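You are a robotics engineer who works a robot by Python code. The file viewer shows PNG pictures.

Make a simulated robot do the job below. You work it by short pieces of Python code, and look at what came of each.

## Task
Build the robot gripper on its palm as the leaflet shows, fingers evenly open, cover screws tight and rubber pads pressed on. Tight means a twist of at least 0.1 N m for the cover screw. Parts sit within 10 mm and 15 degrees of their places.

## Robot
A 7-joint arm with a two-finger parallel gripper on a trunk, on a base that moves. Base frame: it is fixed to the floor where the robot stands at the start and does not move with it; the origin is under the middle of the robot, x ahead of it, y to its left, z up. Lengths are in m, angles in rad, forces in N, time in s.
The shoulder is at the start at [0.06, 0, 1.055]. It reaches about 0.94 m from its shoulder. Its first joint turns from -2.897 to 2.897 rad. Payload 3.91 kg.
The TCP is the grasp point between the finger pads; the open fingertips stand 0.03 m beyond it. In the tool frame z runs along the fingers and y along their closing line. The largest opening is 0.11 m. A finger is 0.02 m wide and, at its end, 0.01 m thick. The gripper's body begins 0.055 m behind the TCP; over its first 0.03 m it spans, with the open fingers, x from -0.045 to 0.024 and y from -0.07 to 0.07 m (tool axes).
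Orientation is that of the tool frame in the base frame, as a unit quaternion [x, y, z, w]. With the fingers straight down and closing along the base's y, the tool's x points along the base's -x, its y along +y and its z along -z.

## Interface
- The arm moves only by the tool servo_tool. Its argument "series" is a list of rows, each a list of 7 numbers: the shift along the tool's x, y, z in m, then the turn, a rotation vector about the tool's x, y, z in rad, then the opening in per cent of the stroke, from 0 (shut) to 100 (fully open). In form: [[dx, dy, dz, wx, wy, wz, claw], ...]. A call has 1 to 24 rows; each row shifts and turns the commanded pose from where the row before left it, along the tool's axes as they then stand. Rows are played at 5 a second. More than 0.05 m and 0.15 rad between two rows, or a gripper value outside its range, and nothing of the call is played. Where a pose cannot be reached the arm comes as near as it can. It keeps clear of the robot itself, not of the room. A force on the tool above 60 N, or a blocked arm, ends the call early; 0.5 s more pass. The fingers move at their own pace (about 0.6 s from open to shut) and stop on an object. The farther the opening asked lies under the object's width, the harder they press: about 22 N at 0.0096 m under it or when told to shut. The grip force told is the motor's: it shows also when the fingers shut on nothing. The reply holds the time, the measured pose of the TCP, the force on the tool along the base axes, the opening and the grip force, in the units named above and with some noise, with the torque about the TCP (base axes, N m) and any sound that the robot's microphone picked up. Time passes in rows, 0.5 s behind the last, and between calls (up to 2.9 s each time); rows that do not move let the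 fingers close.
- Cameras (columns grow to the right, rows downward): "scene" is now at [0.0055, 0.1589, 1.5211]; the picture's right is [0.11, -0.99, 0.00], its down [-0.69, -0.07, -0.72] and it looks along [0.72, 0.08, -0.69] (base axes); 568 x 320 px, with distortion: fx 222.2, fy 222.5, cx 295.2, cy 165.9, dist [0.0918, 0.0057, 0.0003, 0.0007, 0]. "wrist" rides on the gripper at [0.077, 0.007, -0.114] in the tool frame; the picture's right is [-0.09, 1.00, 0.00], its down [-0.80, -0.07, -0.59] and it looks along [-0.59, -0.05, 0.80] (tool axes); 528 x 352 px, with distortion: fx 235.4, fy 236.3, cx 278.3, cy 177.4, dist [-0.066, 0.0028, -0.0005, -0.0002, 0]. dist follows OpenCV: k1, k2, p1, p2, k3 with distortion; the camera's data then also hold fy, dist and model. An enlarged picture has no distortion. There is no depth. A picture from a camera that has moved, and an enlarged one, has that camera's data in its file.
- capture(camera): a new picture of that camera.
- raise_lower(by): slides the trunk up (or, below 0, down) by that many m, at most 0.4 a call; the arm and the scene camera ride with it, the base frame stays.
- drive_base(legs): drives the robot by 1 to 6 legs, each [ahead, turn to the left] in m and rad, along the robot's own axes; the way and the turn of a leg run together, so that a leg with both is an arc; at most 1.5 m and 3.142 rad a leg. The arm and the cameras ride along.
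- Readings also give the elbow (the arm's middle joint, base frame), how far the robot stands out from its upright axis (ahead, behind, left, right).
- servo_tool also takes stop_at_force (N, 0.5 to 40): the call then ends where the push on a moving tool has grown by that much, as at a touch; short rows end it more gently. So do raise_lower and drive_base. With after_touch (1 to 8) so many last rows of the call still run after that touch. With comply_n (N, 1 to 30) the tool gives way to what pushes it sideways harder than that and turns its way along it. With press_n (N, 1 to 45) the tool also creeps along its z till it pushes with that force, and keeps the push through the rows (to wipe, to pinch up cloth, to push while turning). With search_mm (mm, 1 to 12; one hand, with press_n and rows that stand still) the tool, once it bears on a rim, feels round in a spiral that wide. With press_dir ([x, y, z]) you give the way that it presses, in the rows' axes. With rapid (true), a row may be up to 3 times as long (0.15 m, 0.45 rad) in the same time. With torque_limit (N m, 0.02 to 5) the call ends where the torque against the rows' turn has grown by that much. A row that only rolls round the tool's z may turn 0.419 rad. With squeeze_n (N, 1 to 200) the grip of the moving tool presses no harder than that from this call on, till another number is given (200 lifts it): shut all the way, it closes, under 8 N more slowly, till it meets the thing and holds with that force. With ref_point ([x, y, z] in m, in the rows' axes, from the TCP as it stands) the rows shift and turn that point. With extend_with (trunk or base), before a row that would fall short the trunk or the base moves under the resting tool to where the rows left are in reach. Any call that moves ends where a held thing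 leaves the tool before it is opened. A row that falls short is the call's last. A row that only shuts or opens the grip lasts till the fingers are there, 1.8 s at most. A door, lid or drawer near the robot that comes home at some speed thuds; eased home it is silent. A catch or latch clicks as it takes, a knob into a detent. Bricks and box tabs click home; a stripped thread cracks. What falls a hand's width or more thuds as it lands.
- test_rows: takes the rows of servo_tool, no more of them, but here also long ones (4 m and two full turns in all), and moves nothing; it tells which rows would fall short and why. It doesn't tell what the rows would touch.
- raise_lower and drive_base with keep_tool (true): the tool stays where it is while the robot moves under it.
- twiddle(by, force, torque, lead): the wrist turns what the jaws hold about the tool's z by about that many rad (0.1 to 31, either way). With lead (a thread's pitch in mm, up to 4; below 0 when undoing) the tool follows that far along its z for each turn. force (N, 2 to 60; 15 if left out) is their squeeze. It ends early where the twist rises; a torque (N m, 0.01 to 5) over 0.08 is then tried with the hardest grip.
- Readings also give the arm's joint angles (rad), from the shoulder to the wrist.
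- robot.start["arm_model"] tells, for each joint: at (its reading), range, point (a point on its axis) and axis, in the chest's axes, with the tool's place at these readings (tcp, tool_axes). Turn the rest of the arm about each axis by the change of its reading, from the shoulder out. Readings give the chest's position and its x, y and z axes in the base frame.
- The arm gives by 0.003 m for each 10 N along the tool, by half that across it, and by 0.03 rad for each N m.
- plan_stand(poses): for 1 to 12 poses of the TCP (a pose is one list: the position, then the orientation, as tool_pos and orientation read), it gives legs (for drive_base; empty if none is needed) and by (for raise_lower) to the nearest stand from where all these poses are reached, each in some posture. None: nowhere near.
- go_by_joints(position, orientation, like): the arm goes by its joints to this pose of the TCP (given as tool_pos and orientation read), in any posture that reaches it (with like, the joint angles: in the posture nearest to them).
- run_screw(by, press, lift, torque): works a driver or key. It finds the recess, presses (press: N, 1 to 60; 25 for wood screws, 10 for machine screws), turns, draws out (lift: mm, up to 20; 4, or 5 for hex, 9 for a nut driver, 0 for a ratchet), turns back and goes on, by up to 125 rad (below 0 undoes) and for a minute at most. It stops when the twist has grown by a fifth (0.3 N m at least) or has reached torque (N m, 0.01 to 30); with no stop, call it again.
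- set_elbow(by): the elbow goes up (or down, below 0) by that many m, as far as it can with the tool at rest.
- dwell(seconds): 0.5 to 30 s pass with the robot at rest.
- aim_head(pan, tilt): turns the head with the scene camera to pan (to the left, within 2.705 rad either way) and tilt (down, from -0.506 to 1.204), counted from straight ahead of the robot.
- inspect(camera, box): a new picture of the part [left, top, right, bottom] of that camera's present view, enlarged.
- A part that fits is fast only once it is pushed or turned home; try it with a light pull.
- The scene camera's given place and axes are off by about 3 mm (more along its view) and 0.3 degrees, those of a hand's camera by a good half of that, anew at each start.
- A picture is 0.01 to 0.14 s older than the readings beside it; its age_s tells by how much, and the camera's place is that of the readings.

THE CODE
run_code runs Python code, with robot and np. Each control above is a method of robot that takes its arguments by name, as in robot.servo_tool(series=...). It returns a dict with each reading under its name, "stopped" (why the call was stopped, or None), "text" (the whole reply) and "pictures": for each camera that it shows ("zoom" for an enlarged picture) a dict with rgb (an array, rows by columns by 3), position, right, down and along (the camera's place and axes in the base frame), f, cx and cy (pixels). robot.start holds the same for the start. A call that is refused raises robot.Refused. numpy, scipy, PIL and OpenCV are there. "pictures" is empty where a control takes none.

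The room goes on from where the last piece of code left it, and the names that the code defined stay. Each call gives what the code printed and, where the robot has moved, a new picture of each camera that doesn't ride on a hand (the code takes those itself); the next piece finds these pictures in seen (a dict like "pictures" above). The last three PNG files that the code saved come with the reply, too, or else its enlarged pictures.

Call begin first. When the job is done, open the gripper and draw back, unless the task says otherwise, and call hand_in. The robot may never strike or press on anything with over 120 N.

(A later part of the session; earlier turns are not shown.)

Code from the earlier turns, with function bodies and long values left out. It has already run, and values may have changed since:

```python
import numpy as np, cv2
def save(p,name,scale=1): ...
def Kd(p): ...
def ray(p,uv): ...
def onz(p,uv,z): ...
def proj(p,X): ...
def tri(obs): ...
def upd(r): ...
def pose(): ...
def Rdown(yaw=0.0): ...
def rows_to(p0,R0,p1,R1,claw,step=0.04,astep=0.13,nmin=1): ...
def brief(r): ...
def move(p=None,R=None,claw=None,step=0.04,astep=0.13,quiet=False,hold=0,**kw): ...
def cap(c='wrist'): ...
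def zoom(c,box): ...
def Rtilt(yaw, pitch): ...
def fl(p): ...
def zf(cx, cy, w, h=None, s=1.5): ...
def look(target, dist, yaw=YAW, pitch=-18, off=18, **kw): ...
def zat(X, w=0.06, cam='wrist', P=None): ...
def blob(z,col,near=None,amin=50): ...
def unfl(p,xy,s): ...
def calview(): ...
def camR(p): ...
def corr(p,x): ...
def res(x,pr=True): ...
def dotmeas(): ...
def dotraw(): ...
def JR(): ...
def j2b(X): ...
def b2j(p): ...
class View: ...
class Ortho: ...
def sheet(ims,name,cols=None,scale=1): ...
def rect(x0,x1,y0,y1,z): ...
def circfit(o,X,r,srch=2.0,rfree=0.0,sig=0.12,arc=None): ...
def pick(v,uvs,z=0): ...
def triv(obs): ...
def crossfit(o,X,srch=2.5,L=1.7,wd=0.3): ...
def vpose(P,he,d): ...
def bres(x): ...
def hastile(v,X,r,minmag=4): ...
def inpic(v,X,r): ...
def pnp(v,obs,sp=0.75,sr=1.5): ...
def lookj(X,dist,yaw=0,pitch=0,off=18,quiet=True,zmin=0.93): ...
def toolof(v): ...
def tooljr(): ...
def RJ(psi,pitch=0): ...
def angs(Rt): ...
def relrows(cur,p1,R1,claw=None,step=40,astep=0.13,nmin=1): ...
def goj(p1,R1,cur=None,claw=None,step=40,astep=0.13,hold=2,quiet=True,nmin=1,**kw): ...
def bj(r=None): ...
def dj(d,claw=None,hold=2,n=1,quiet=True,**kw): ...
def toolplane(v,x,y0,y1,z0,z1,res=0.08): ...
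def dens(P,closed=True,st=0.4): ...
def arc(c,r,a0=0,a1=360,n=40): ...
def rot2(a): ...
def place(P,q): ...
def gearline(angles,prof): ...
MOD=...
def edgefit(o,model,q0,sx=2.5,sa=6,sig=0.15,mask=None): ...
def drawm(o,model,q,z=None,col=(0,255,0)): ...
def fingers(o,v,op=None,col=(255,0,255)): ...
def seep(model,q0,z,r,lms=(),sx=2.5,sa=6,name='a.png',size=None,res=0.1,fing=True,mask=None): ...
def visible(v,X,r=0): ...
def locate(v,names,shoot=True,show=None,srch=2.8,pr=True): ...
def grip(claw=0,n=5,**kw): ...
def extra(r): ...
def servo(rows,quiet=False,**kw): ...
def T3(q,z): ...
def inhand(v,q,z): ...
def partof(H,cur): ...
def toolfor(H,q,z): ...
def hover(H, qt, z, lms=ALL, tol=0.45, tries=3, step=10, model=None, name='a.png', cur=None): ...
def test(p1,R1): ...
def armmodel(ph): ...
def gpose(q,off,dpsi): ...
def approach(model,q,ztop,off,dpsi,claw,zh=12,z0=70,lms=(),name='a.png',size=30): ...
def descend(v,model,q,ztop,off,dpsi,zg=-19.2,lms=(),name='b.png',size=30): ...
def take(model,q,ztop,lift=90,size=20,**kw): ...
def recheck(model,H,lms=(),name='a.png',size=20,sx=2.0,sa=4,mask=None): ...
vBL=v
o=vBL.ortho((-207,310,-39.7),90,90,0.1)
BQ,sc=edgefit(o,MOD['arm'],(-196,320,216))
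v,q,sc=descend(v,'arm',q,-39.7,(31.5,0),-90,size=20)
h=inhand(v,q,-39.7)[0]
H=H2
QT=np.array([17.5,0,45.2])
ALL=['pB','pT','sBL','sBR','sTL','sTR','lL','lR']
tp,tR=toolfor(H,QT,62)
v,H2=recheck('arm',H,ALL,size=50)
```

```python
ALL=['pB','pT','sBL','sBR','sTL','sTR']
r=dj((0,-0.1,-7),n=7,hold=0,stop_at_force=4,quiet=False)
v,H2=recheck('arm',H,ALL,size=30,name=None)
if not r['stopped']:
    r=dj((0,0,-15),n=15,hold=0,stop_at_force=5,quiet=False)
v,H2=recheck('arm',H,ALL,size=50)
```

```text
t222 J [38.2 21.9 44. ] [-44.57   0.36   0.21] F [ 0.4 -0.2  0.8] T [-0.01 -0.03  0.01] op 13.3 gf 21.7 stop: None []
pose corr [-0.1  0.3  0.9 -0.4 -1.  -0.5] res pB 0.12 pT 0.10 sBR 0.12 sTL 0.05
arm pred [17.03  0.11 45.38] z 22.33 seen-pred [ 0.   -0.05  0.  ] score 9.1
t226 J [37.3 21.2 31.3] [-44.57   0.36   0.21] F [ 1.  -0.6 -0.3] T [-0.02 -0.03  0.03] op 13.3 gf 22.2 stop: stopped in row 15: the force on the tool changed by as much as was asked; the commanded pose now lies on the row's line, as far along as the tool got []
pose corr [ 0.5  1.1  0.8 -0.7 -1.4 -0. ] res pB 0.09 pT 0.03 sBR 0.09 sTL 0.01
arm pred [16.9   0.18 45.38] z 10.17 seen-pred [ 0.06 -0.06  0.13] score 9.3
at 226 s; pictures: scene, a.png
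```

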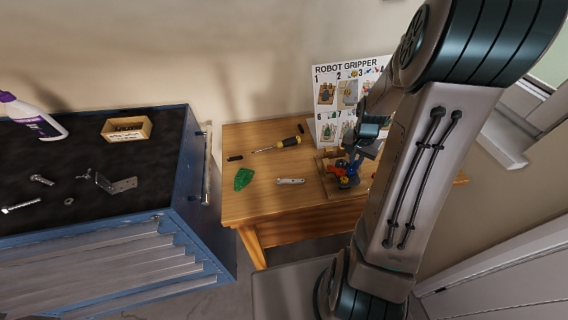

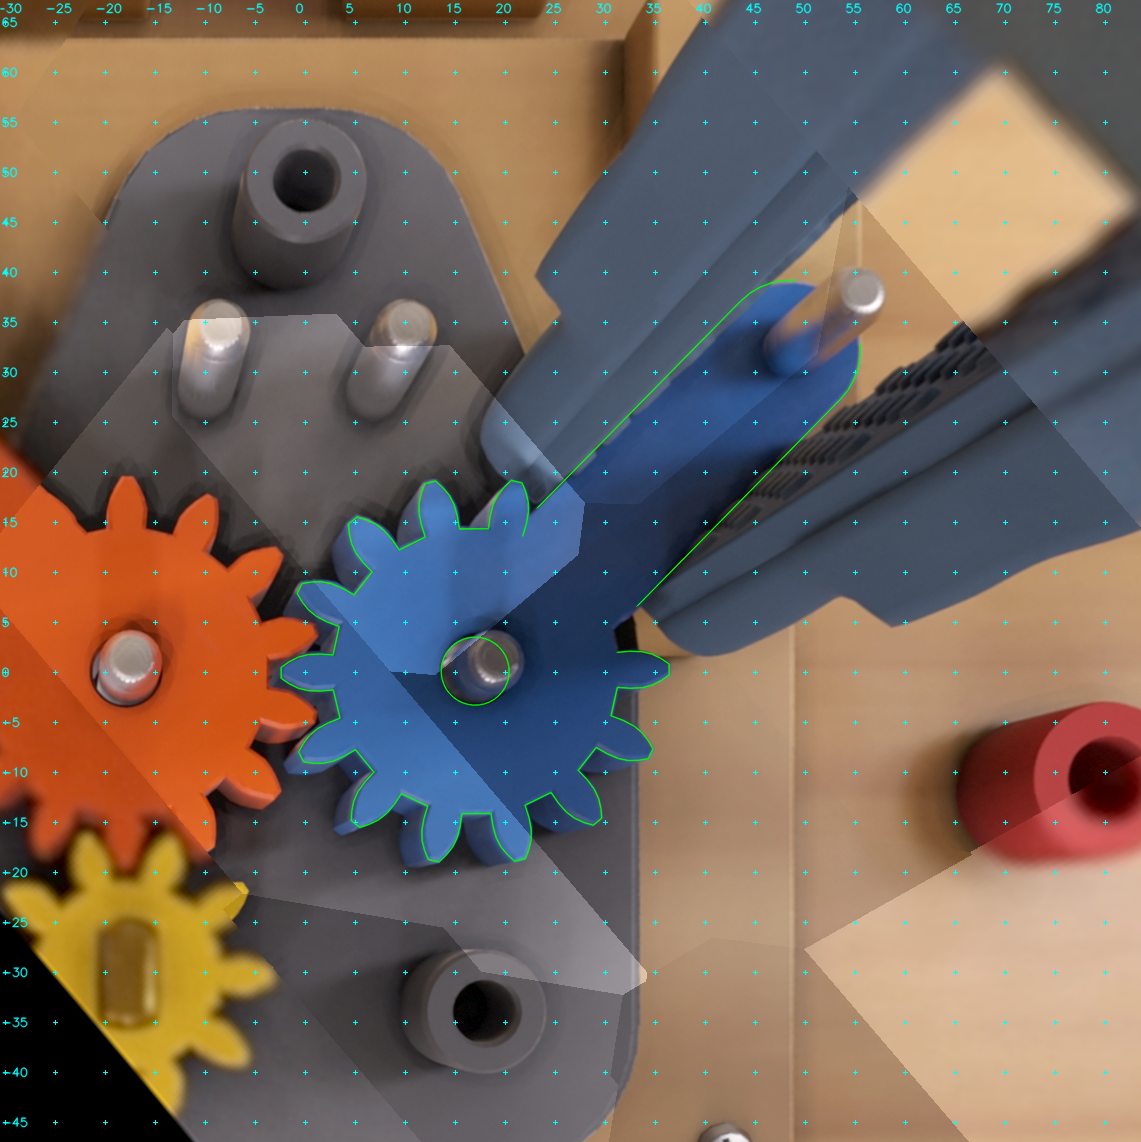

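```python
r=dj((0,0,-2.5),n=3,hold=0,stop_at_force=6,quiet=False)
grip(18,4); dj((0,0,28),n=5,quiet=False); dj((0,0,40),n=2)
goj((0,20,100),0,claw=100)
v=lookj((0,10,0),200,pitch=-12); locate(v,ALL); v.cover(rect(-58,58,-20,40,10)); o=v.ortho((0,5,10),130,110,0.12)
qO,sc=edgefit(o,MOD['arm'],(-17.5,0,135)); qB,sc2=edgefit(o,MOD['arm'],(17.5,0,45)); print(qO,sc,qB,sc2); save(drawm(drawm(o.gain().grid(5),MOD['arm'],qO),MOD['arm'],qB).im,'a.png')
MOD['link']=[np.vstack([arc((45,0),7,40,90,6),arc((0,0),7,90,270,20),arc((45,0),7,-90,-40,6)]),arc((0,0),3.4)]
goj((-150,100,110),-20,claw=40); goj((-200,230,110),-70)
vL=lookj((-93,294,-40),250,yaw=-80,pitch=20,off=18); bj(); vL.cover(rect(-105,-75,255,325,-40)); save(fl(vL.P),'b.png',1.5)
o=vL.ortho((-93,294,-39.7),70,90,0.1); LQ,sc=edgefit(o,MOD['link'],(-90,272,97),3.5); print(LQ,sc); save(drawm(o.gain(0.55).grid(5),MOD['link'],LQ).im,'c.png')
```

```text
t228 J [37.5 21.4 31.3] [-44.47   0.36  -0.05] F [ 0.5 -2.4  0.3] T [-0.06  0.01  0.07] op 13.3 gf 22.1 stop: stopped in row 3: the force on the tool changed by as much as was asked; the commanded pose now lies on the row's line, as far along as the tool got []
t229 J [37.8 22.1 32.3] [-44.47   0.36  -0.05] F [-0.2  1.4  0.2] T [-0.   -0.01  0.04] op 20.0 gf 0.1 stop: None []
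  >> mean force: [-0.96, -0.09, 0.38]
t230 J [37.  21.9 59.7] [-44.47   0.36  -0.05] F [ 0.3 -0.2  0.1] T [-0.   -0.03  0.01] op 20.0 gf 0.1 stop: None []
pose corr [-0.1  0.5  0.6 -0.3 -1.7  0.4] res pB 0.09 pT 0.04 sBL 0.05 sBR 0.08
[-17.6825  -0.0343 134.6045] 13.307356474518643 [17.5577  0.3464 45.6592] 11.424036739122096
t240 J [-135.5  286.9   79.2] [-80.19  18.86   3.28] F [0.1 0.2 0.1] T [ 0.    0.03 -0.01] op 43.4 gf 0.0 stop: None []
[-89.7274 272.2858  97.9139] 6.672489545671011
at 240 s; pictures: scene, a.png, b.png, c.png
```

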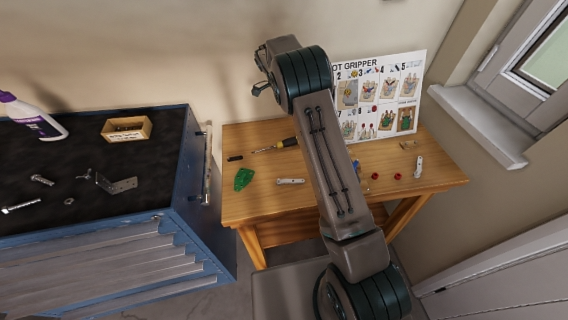

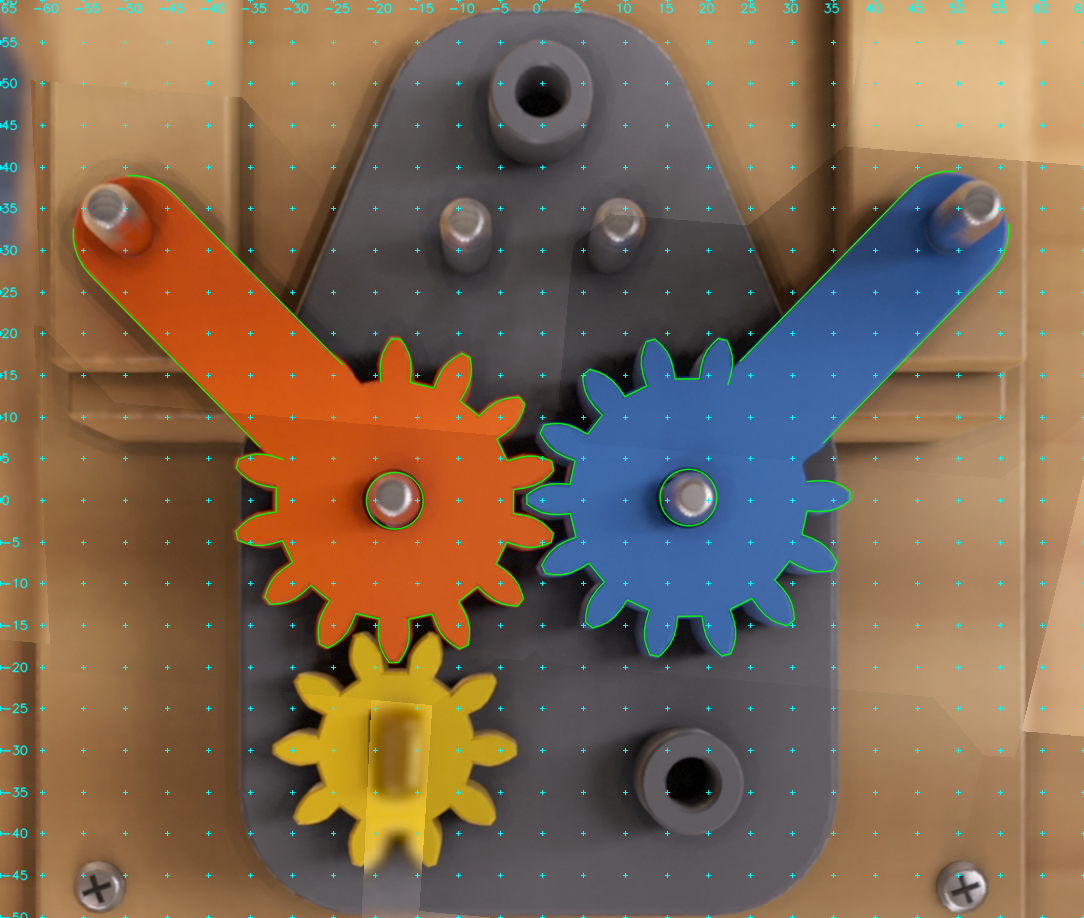

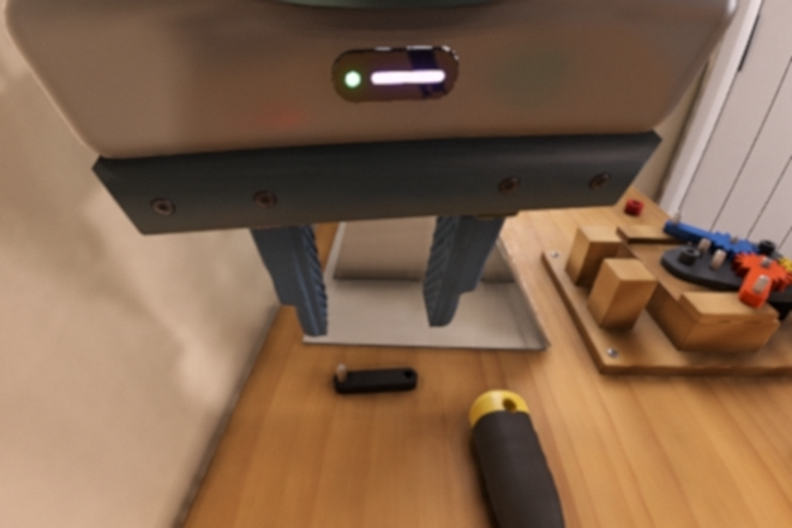

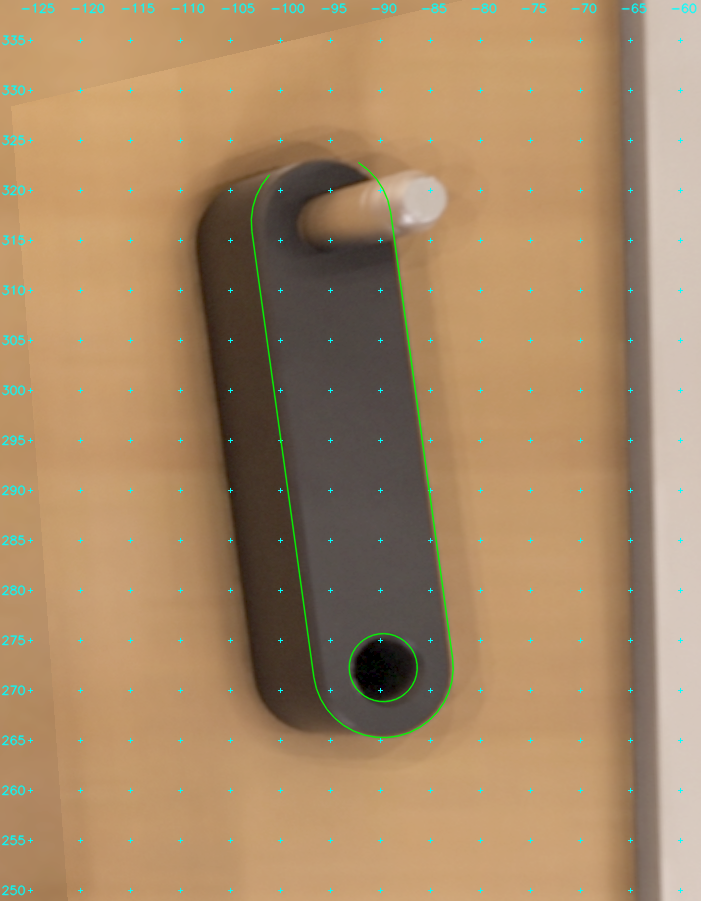

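```python
MOD['link']=[np.vstack([arc((45,0),6.5,40,90,6),arc((0,0),6.5,90,270,20),arc((45,0),6.5,-90,-40,6)]),arc((0,0),3.4)]
o=vL.ortho((-93,294,-39.7),70,90,0.1); LQ,sc=edgefit(o,MOD['link'],(-90,272,97),3.5); print(LQ,sc)
Rp=RJ(-82.5,20)
def pinpose(q,up=0):
    pin=place((45,0),q); tip=np.r_[pin-4*Rp[:2,0],-34.3+up]; return tip-29.3*Rp[:,2]
print(pinpose(LQ))
goj(pinpose(LQ,60)+[-15,0,0],Rp,claw=20,step=15,stop_at_force=5); goj(pinpose(LQ,22),Rp,step=8,stop_at_force=5,quiet=False)
v,q,sc=seep('link',LQ,-39.7,0,size=40); save(fl(v.P),'b.png',1.5); print(pinpose(q)-toolof(v)[0])
```

```text
[-89.3137 271.8239  97.6211] 7.298521503516015
[-101.4906  315.609    -6.767 ]
t244 J [-100.   318.1   14.2] [-82.48  19.48   2.65] F [-0.2  0.5  0.5] T [ 0.02 -0.02  0.01] op 21.6 gf 0.2 stop: None []
link [-90.06 272.12  97.47] score 8.0 tool [-100.52  317.74   15.22] [-82.57  19.57   2.59]
[ -1.5986  -1.823  -21.987 ]
at 244 s; pictures: scene, a.png, b.png
```

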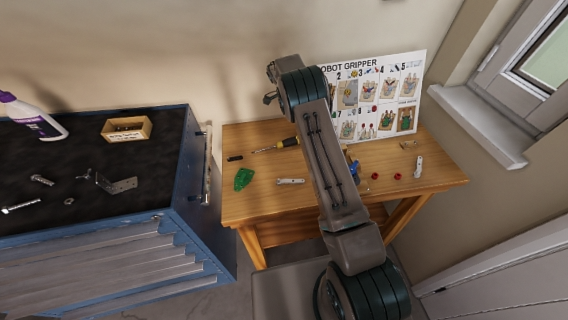

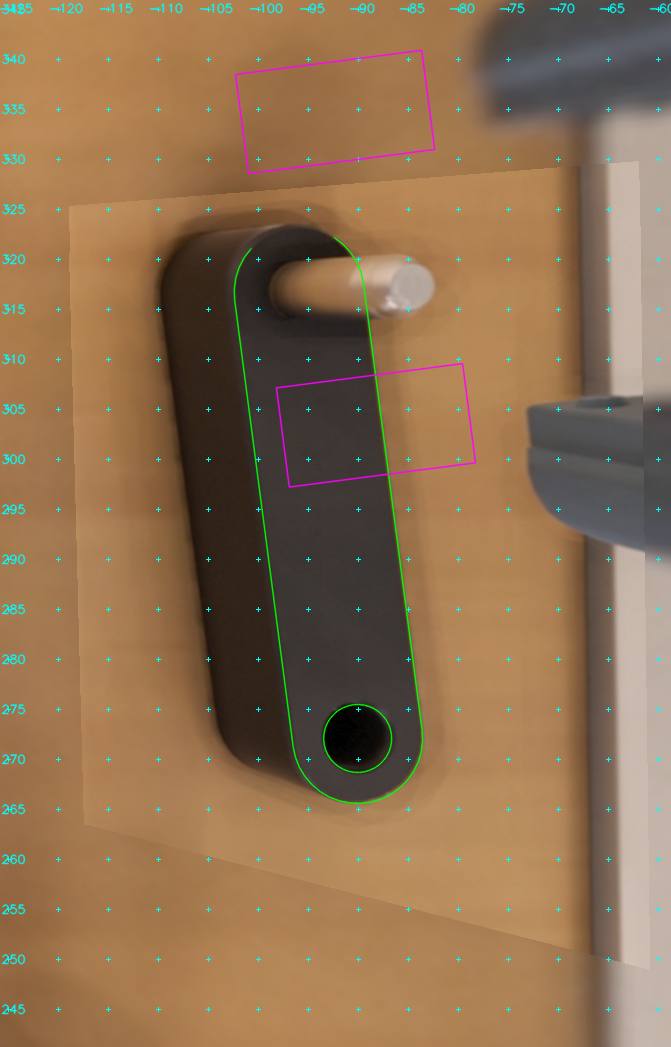

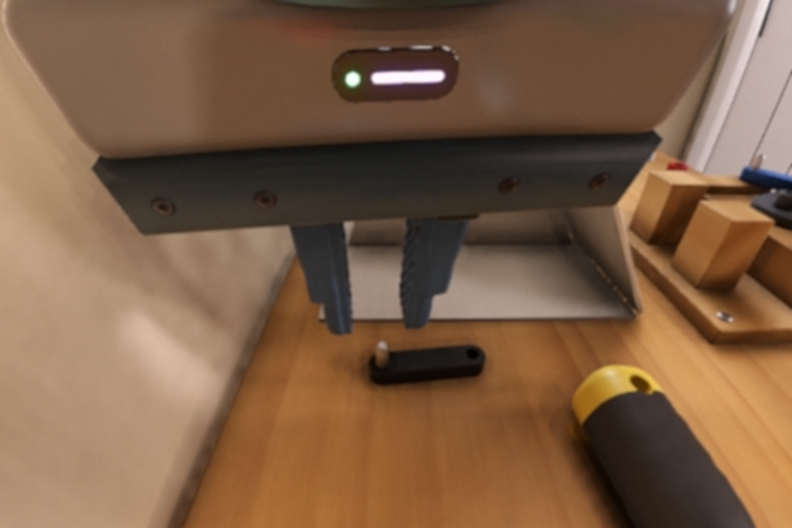

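```python
r=goj(pinpose(q),Rp,toolof(v),step=3,stop_at_force=3,quiet=False)
v,q,sc=seep('link',q,-39.7,0,size=30,name=None); d=pinpose(q)-toolof(v)[0]; print(d)
if sc>5 and np.abs(d).max()<3:
    grip(0,6); ZPICK=tooljr()[0][2]; dj((0,0,12),n=3,quiet=False)
v=View(); v.around((-93,300,-28),30,3); save(fl(v.tiles[0]),'a.png',1.5)
```

```text
t246 J [-101.6  316.9   -8.3] [-82.48  19.48   2.65] F [ 0.2 -0.4 -0.3] T [ 0.05  0.04 -0.02] op 21.6 gf 0.1 stop: None []
link [-92.17 272.88  97.78] score 6.0 tool [-101.6   316.39   -9.19] [-82.55  19.51   2.58]
[-2.868   0.2617  2.4238]
t248 J [-101.1  314.3   -7.9] [-82.48  19.48   2.65] F [ 0.4  0.8 -1. ] T [-0.03 -0.05  0.  ] op 4.7 gf 22.1 stop: None []
  >> mean force: [0.1, -0.05, 0.04]
t249 J [-101.2  315.9    4.6] [-82.48  19.48   2.65] F [ 0.   0.2 -0.1] T [0.   0.02 0.01] op 4.7 gf 22.6 stop: None []
at 249 s; pictures: scene, a.png
```

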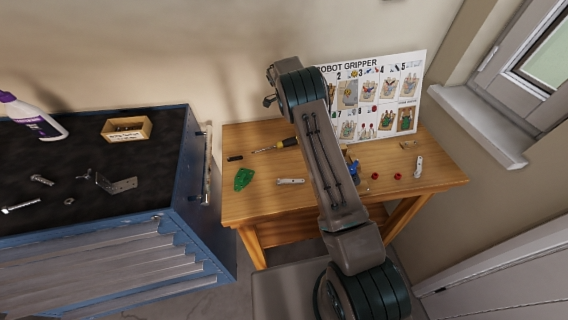

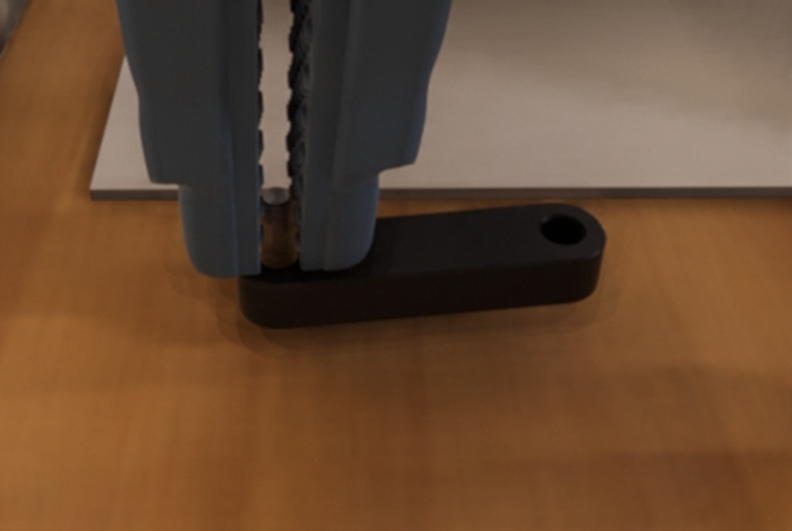

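```python
dj((-30,0,55),n=4); goj((-205,138,60),Rp,step=25); goj((-205,138,0),Rp,step=15)
r=dj((0,0,-14),n=10,hold=0,stop_at_force=3,quiet=False)
if r['stopped']:
    grip(16,4); dj((0,0,25),n=4); dj((0,0,60),n=2)
    goj((-197,110,75),7,claw=22)
    v,q,sc=seep('link',(-193,94,97.5),-39.7,0,sx=5,sa=10,size=50)
```

```text
t256 J [-205.7  137.1   -6.9] [-82.48  19.48   2.65] F [0.8 0.3 0.8] T [0.05 0.   0.01] op 4.7 gf 21.9 stop: stopped in row 9: the force on the tool changed by as much as was asked; the commanded pose now lies on the row's line, as far along as the tool got []
t257 J [-205.8  137.2   -7. ] [-82.48  19.48   2.65] F [-1.  -0.6  0. ] T [-0.04 -0.   -0.02] op 17.6 gf 0.1 stop: None []
  >> mean force: [-0.44, -0.02, 0.1]
link [-194.61   92.86   97.81] score 7.5 tool [-194.79  108.68   75.68] [ 7.18 -0.42 -0.05]
at 263 s; pictures: scene, a.png
```

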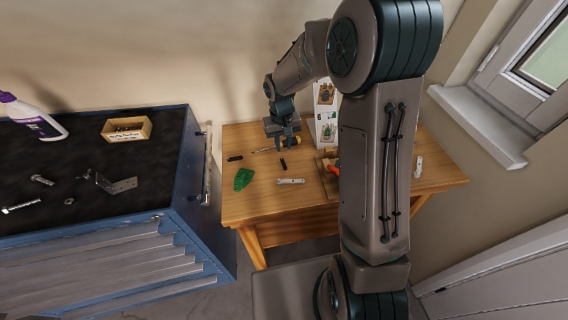

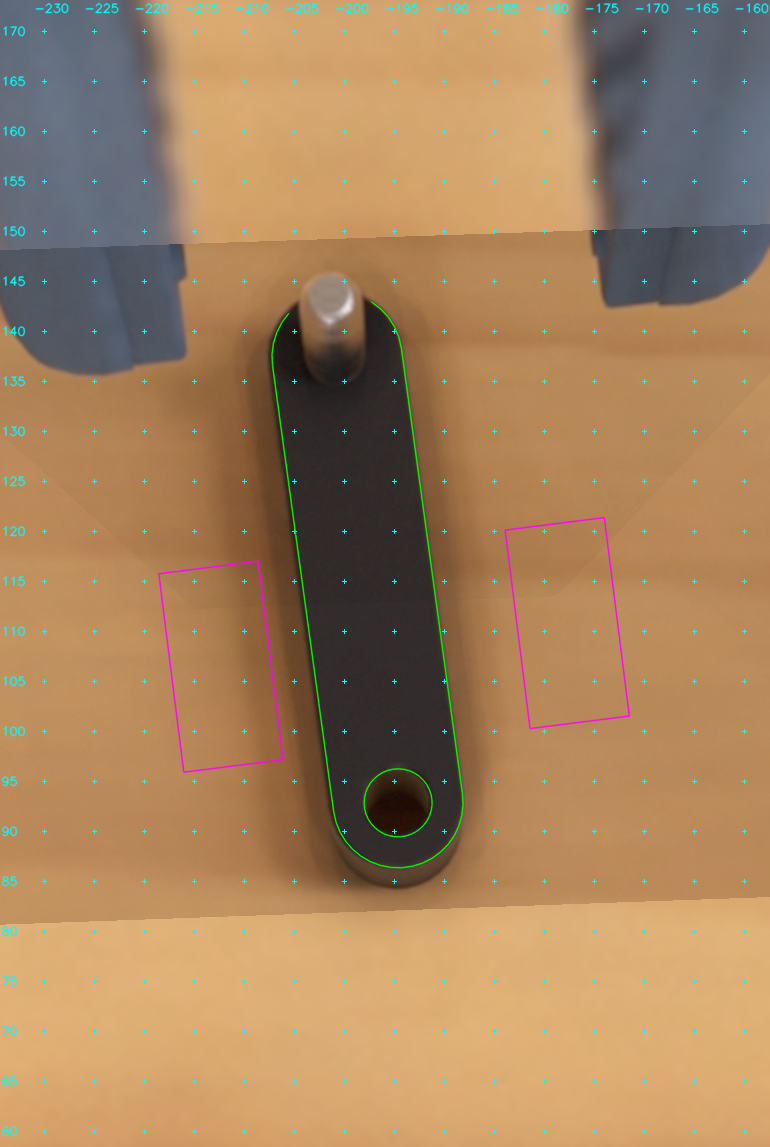

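```python
v,q,sc=approach('link',q,-39.7,(27,0),-90,22,z0=50,name=None)
v,q,sc=descend(v,'link',q,-39.7,(27,0),-90,size=20)
h=inhand(v,q,-39.7)[0]
if sc>5 and abs(h[1])<3 and 25<h[0]<30:
    H=take('link',q,-39.7); v,H2=recheck('link',H)
```

```text
link [-194.05   92.41   97.66] score 8.3 tool [-198.9   117.88   14.41] [7.94 0.03 0.37]
t268 J [-198.6  120.6  -17.5] [ 8.02  0.   -0.11] F [ 0.9  0.5 -0.7] T [0.   0.01 0.  ] op 24.9 gf 0.0 stop: None []
link [-194.35   93.46   97.66] score 8.5 tool [-198.68  121.4   -19.42] [ 7.86 -0.18 -0.11]
in tool [28.24 -0.53 20.32]
t269 J [-198.6  120.7  -17.7] [ 7.55 -0.11 -0.11] F [-0.3 -0.3  0.6] T [-0.01  0.04 -0.02] op 12.5 gf 21.8 stop: None []
  >> mean force: [0.02, 0.15, -0.1]
link [-194.36   94.06   97.81] score 7.4 tool [-197.9   121.86  -18.84] [ 7.69 -0.2  -0.2 ]
dz 0.57 in hand [27.75 -0.02 21.52] -179.66
t272 J [-198.   122.6   69.6] [ 7.55 -0.11 -0.11] F [-0.9 -0.2  0.2] T [ 0.01 -0.02 -0.01] op 12.5 gf 22.5 stop: None []
link pred [-194.24   95.06   97.14] z 47.37 seen-pred [-0.2   0.16  0.16] score 8.9
at 272 s; pictures: scene, b.png, a.png
```

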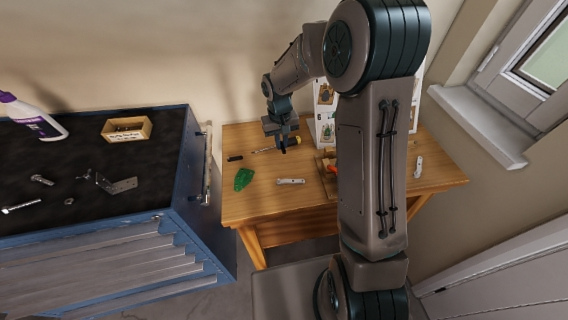

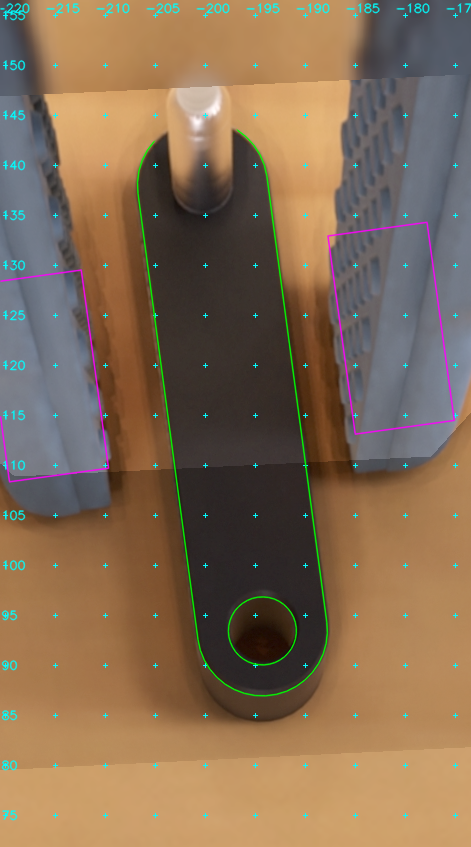

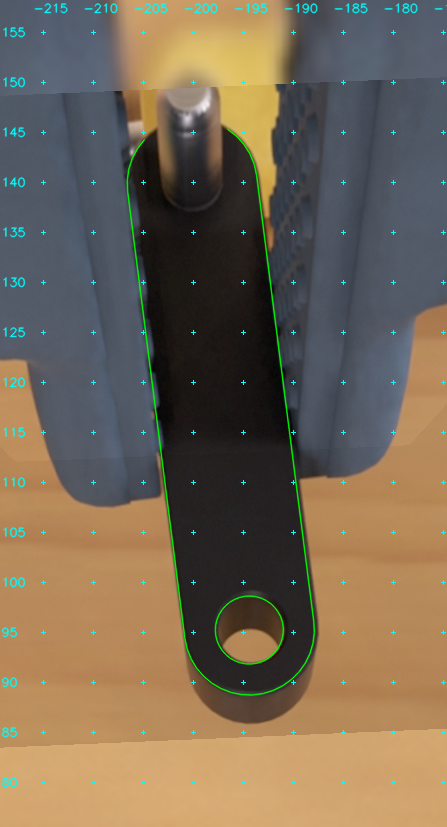

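```python
H=H2; QT=np.array([-9,32,134.6])
tp,tR=toolfor(H,QT,65); goj(tp,tR,quiet=False)
L2=ALL+['lR','gR','gL']
v,e=hover(H,QT,42,L2,tries=1)
v,e=hover(H,QT,29,L2,tries=4,step=4)
v,H2=recheck('link',H,L2,size=60); save(fl(v.P),'b.png',1.5)
```

```text
t273 J [-25.9  50.   89.6] [44.61 -0.04 -0.25] F [ 0.1 -0.2  0.7] T [-0.04  0.01 -0.03] op 12.5 gf 22.1 stop: None []
pose corr [ 0.3  0.5  0.3  0.2 -2.5 -1.1] res pT 0.06 sBL 0.05 sTR 0.08 lR 0.41 gR 0.28 gL 0.29
 err [ 2.38 -1.09 25.28 -0.17] tilt [-0.15 -0.14]
pose corr [-1.1 -0.1  0.2  0.6 -2.2 -1.2] res pT 0.04 sBL 0.06 sTR 0.10 lR 0.41 gR 0.34 gL 0.21
 err [-1.07 -0.18 -2.39  0.33] tilt [-0.08 -0.12]
pose corr [-1.1 -0.1  0.2  0.6 -2.2 -1.2] res pT 0.05 sBL 0.06 sTR 0.10 lR 0.42 gR 0.32 gL 0.21
 err [-1.07 -0.18 10.61  0.34] tilt [-0.08 -0.12]
pose corr [ 0.2 -0.2  0.4  0.8 -3.4  0.6] res pT 0.01 sBL 0.07 sTR 0.06 lR 0.41 gR 0.29 gL 0.25
 err [ 0.03 -0.31  2.56 -0.18] tilt [-0.04  0.34]
pose corr [-1.3 -0.5 -0.1  0.8 -1.5 -1.2] res pT 0.14 sBL 0.06 sTR 0.08 lR 0.22 gR 0.40 gL 0.20
 err [-0.66  0.12 -0.74  0.34] tilt [-0.01 -0.18]
pose corr [-0.5 -0.3 -0.2  1.2 -1.2 -1.2] res pT 0.09 sBL 0.04 sTR 0.06 lR 0.27 gR 0.38 gL 0.24
 err [-0.9   0.07  0.24 -0.17] tilt [-0.08 -0.14]
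pose corr [ 0.1 -0.2  1.3  1.3 -1.9 -0.7] res pT 0.09 sBL 0.03 sTR 0.07 lR 0.26 gR 0.41 gL 0.20
 err [ 0.59 -0.19  0.05 -0.16] tilt [-0.02 -0.16]
pose corr [ 0.1 -0.2  1.3  1.3 -1.9 -0.7] res pT 0.09 sBL 0.03 sTR 0.07 lR 0.26 gR 0.41 gL 0.20
link pred [ -8.41  31.81 134.44] z 29.05 seen-pred [ 0.01 -0.08 -1.09] score 8.9
at 278 s; pictures: scene, a.png, b.png
```

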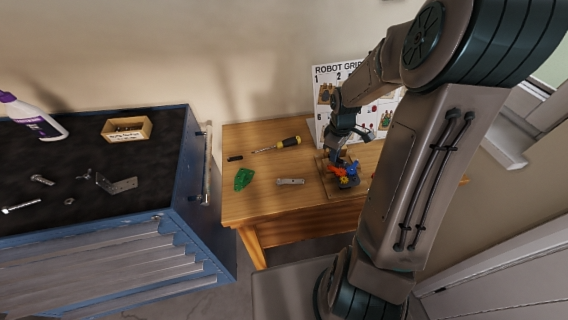

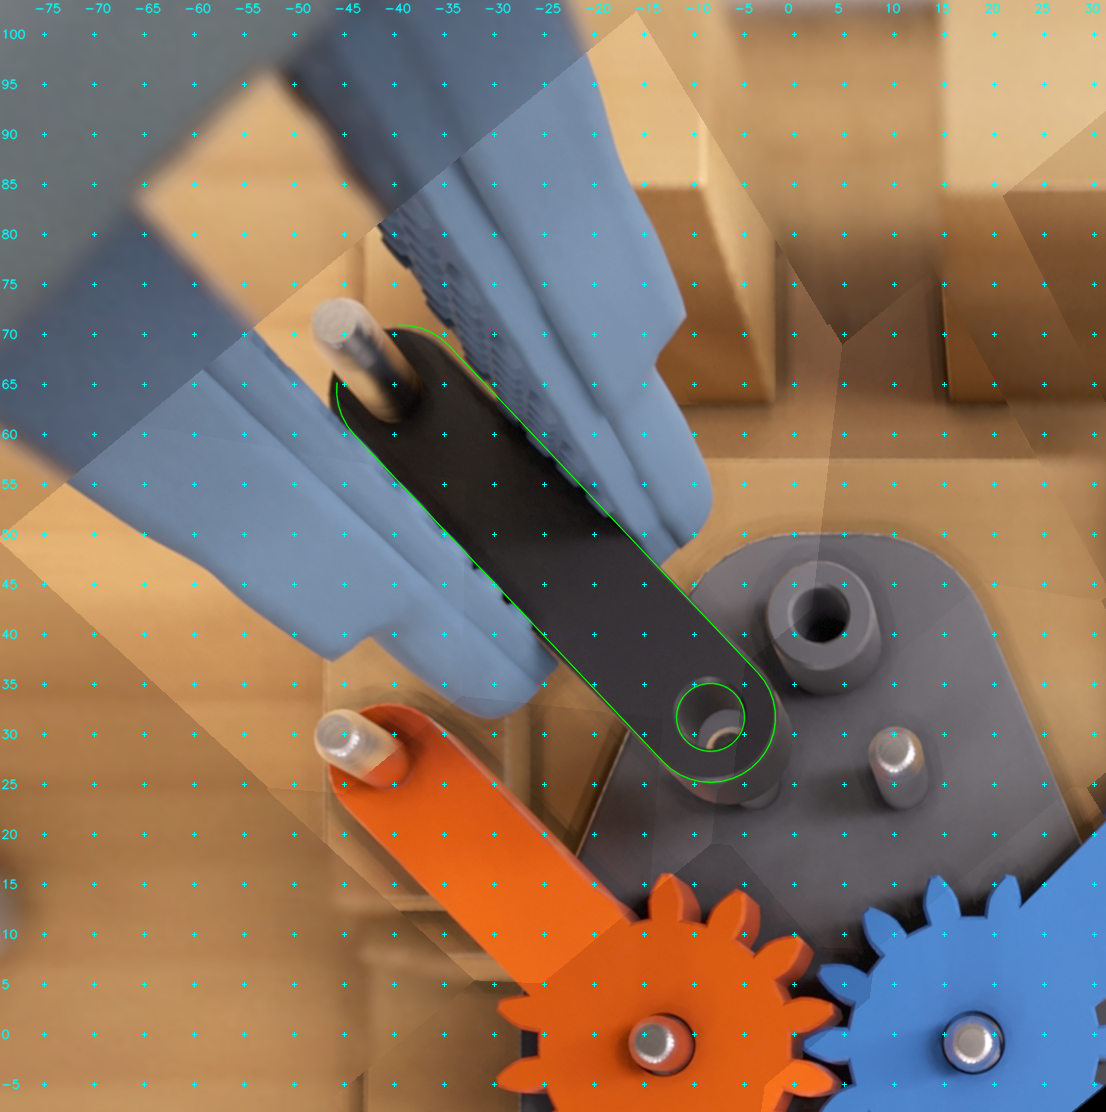

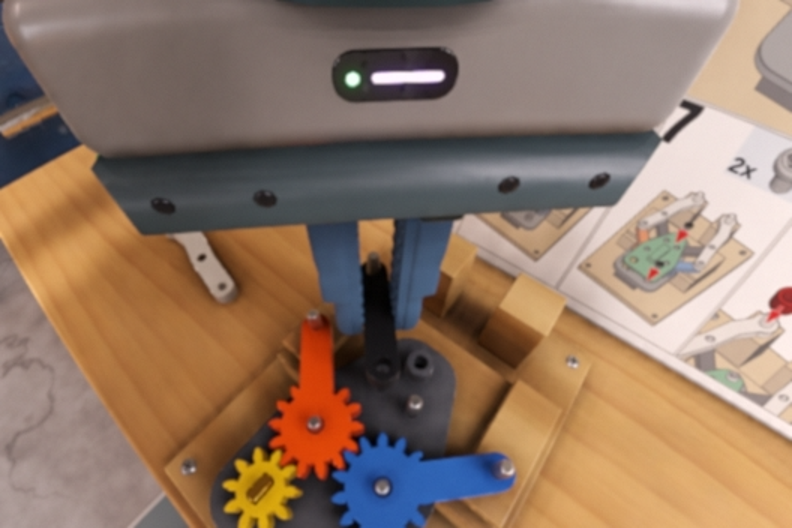

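```python
r=dj((-0.5,0.2,-8),n=8,hold=0,stop_at_force=4,quiet=False)
v,e=hover(H,QT,10,L2,tries=0)
if not r['stopped']:
    r=dj((-e[0]*0.5,-e[1]*0.5,-15),n=15,hold=0,stop_at_force=5,quiet=False)
v,H2=recheck('link',H,L2,size=50,sa=0)
```

```text
t280 J [-29.   51.8  43.6] [44.61 -0.33 -0.11] F [ 2.1 -0.9  0.5] T [-0.06 -0.08  0.03] op 12.5 gf 22.2 stop: None []
pose corr [-0.7  1.4  0.5  1.6 -1.4 -2.5] res pT 0.12 sBL 0.03 sTR 0.09 lR 0.20 gR 0.39 gL 0.15
 err [-0.32  0.01 11.44 -0.22] tilt [ 0.24 -0.13]
t283 J [-28.8  50.9  31.7] [44.61 -0.33 -0.47] F [-0.   0.6  1.1] T [ 0.01 -0.02  0.  ] op 12.5 gf 22.2 stop: stopped in row 15: the force on the tool changed by as much as was asked; the commanded pose now lies on the row's line, as far along as the tool got []
pose corr [ 0.6 -1.2  0.5  1.1 -3.2 -0.1] res pT 0.09 sBL 0.05 sTR 0.06 lR 0.24 gR 0.38 gL 0.22
link pred [ -9.11  32.16 134.39] z 9.63 seen-pred [-0.    0.55  0.  ] score 7.7
at 283 s; pictures: scene, a.png
```

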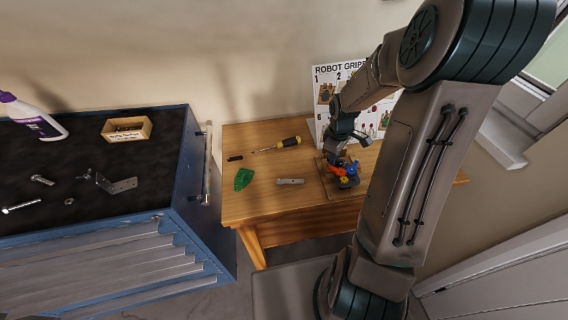

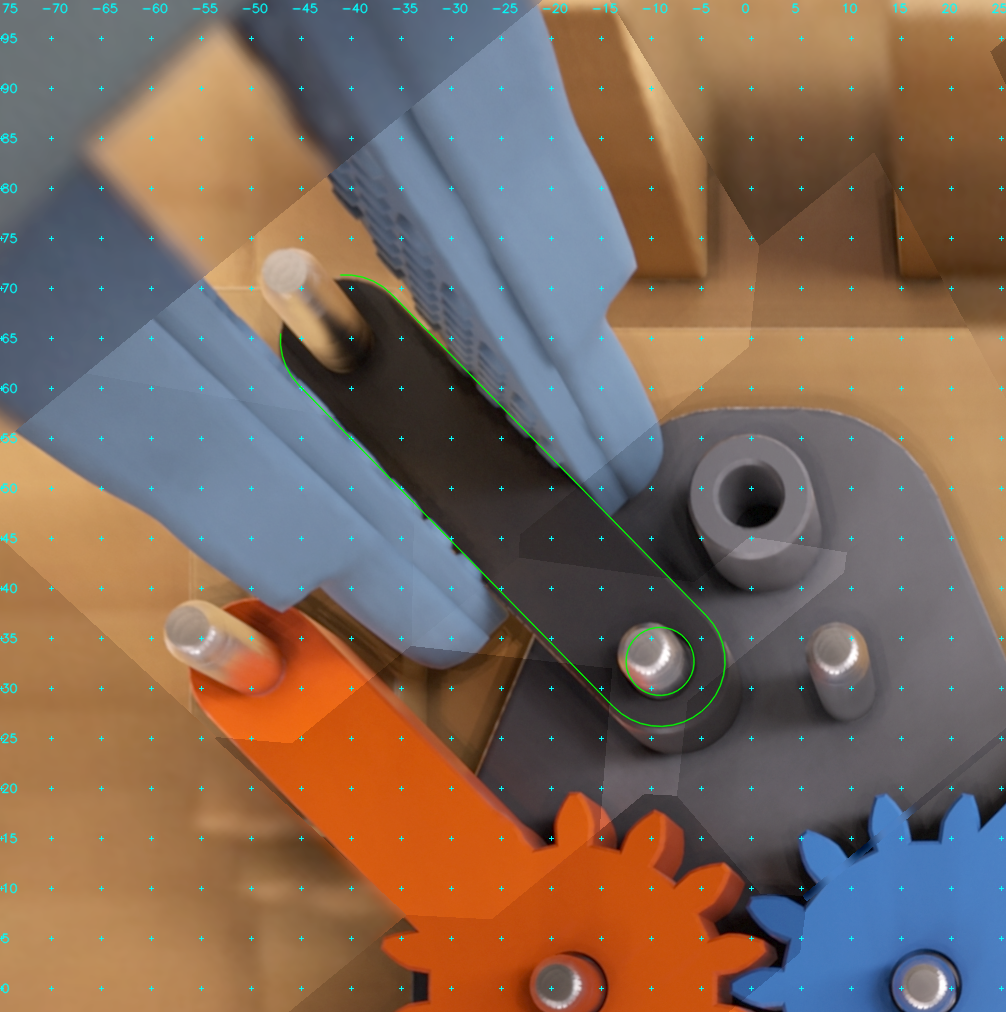

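```python
grip(16,4); dj((0,0,28),n=7,quiet=False); dj((0,0,45),n=2)
v,q,sc=seep('link',QT,10,0,L2,size=40,fing=False)
goj((-200,100,110),70,claw=22); goj((-350,175,90),94,quiet=False)
v,q,sc=seep('link',(-352,176,184),-39.7,0,sx=5,sa=10,size=50,name='b.png'); save(fl(v.P),'c.png',1.5)
```

```text
t284 J [-28.3  53.8  31.1] [44.61 -0.33 -0.47] F [-0.6  0.8 -0.2] T [-0.03  0.01 -0.04] op 17.5 gf 0.0 stop: None []
  >> mean force: [0.15, 0.04, -0.12]
t286 J [-27.5  53.1  59.2] [44.61 -0.25 -0.33] F [ 0.8 -0.6  0. ] T [0.02 0.05 0.02] op 17.5 gf 0.0 stop: None []
pose corr [-0.8 -0.7  0.3 -0.2 -3.3 -1.8] res pT 0.01 sBL 0.09 sTR 0.10 lR 0.33 gR 0.24 gL 0.34
link [ -8.92  32.38 134.76] score 6.9 tool [-28.32  52.66 104.83] [44.58 -0.11 -0.42]
t290 J [-353.   171.8   86. ] [93.76  0.08 -0.08] F [ 0.2 -0.5  0.8] T [-0.04 -0.01  0.02] op 24.8 gf 0.1 stop: None []
link [-351.02  177.93  184.78] score 7.0 tool [-352.25  171.3    87.41] [93.89  0.16 -0.03]
at 290 s; pictures: scene, a.png, b.png, c.png
```

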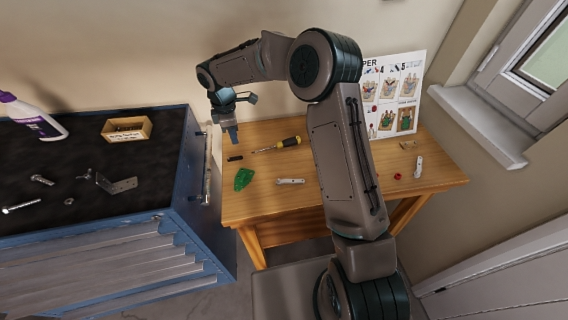

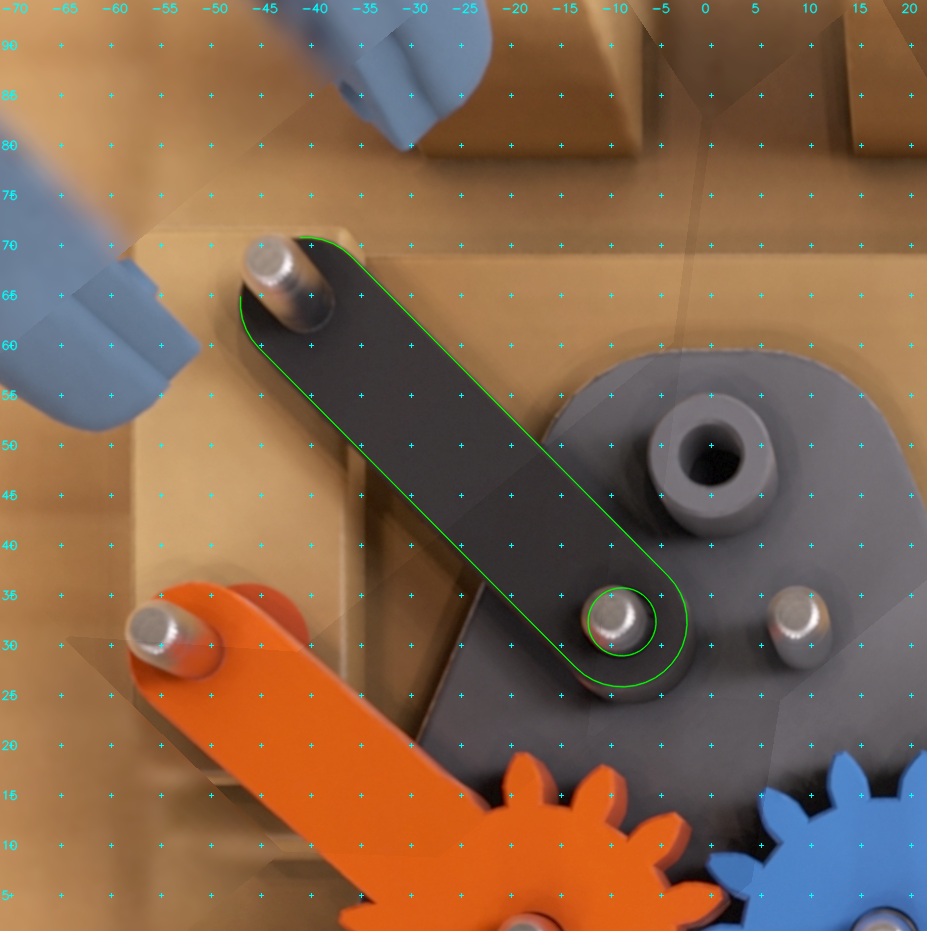

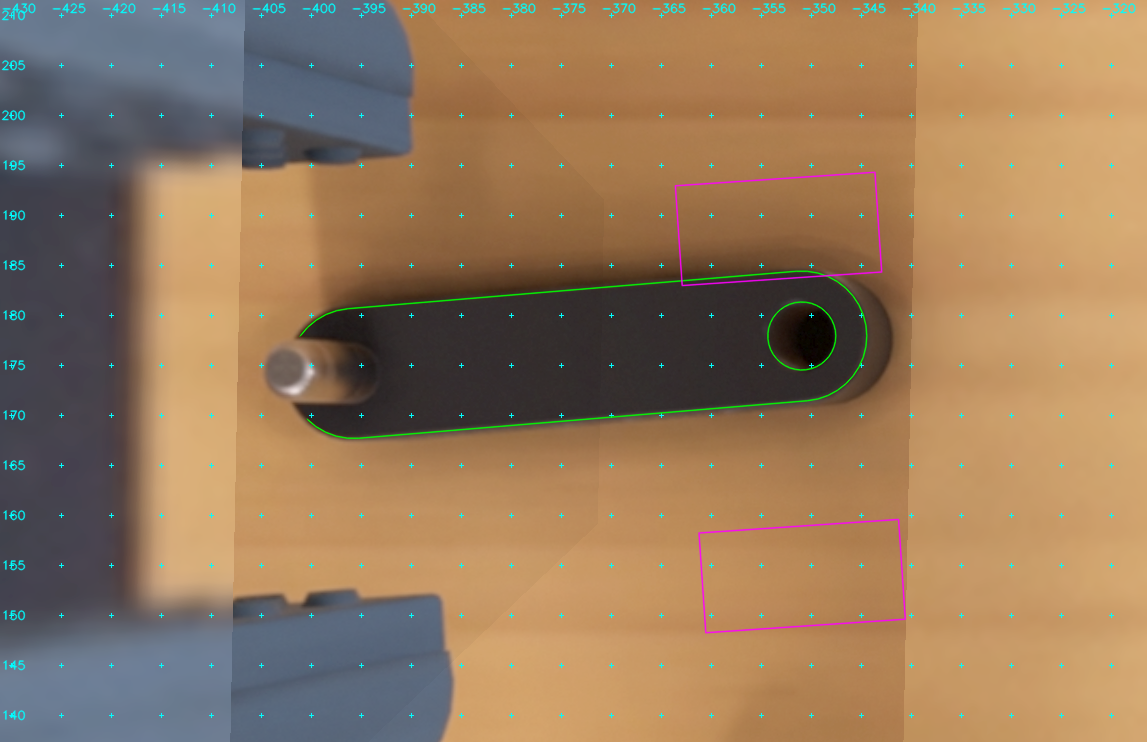

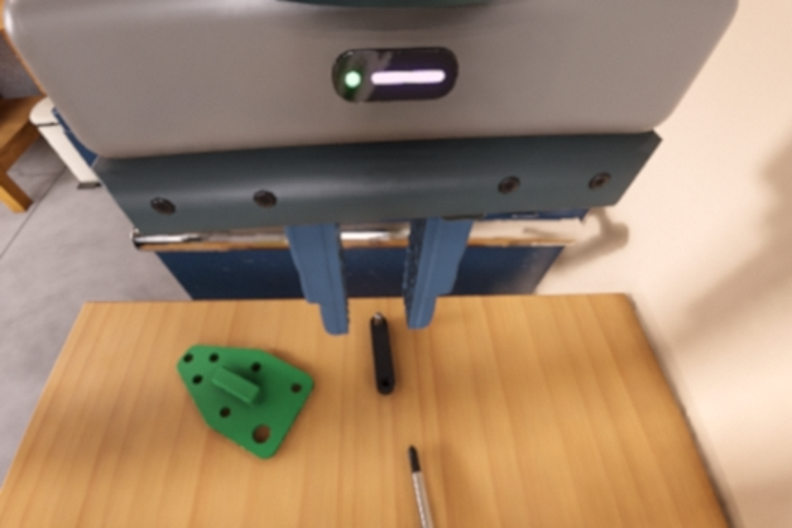

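```python
def nflip(v,xy,s=1.5): return np.r_[cv2.undistortPoints(np.array([[unfl(v.P,xy,s)]]),*Kd(v.P)).ravel(),1]
n=nflip(v,(380,249)); vs=View('scene')
for z in (0,20,40,60): print(z,v.onz(n,z).round(),vs.toz((-462,170,-45),z).round())
L2Q=q.copy()
```

```text
0 [-434.  177.    0.] [-448.  130.    0.]
20 [-418.  176.   20.] [-441.  112.   20.]
40 [-402.  175.   40.] [-435.   94.   40.]
60 [-387.  174.   60.] [-428.   76.   60.]
at 290 s; pictures: none, as the robot has not moved
```

```python
v,q,sc=approach('link',L2Q,-39.7,(26,0),-90,22,z0=60,name=None)
v,q,sc=descend(v,'link',q,-39.7,(26,0),-90,size=20)
h=inhand(v,q,-39.7)[0]
if sc>5 and abs(h[1])<3 and 24<h[0]<29:
    H=take('link',q,-39.7); goj((-200,70,95),20); v,H2=recheck('link',H)
```

```text
link [-351.41  177.99  184.47] score 8.9 tool [-375.9   179.77   10.93] [94.74  0.14 -0.02]
t296 J [-376.8  175.1  -17.2] [94.81 -0.4   0.09] F [-0.2 -0.2  0.1] T [ 0.02 -0.03  0.01] op 24.8 gf 0.0 stop: None []
link [-350.76  178.44  184.62] score 9.2 tool [-376.3   175.23  -18.18] [94.84 -0.3   0.08]
in tool [25.82 -1.   21.39]
t297 J [-376.9  175.1  -17.3] [94.81 -0.24  0.09] F [ 0.6 -0.1  0.6] T [-0.04  0.03  0.01] op 12.7 gf 22.6 stop: None []
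  >> mean force: [-0.18, -0.02, 0.03]
link [-350.93  177.32  185.24] score 7.6 tool [-376.4   175.23  -18.17] [94.84 -0.3   0.07]
dz 0.44 in hand [25.52  0.08 21.83] 179.75
t300 J [-378.7  173.3   74.7] [94.81 -0.4   0.09] F [-0.2 -0.8 -0.3] T [-0.02 -0.03  0.  ] op 12.7 gf 21.5 stop: None []
link pred [-190.62   47.95  110.2 ] z 71.54 seen-pred [ 0.01  0.03 -0.16] score 9.4
at 303 s; pictures: scene, b.png, a.png
```

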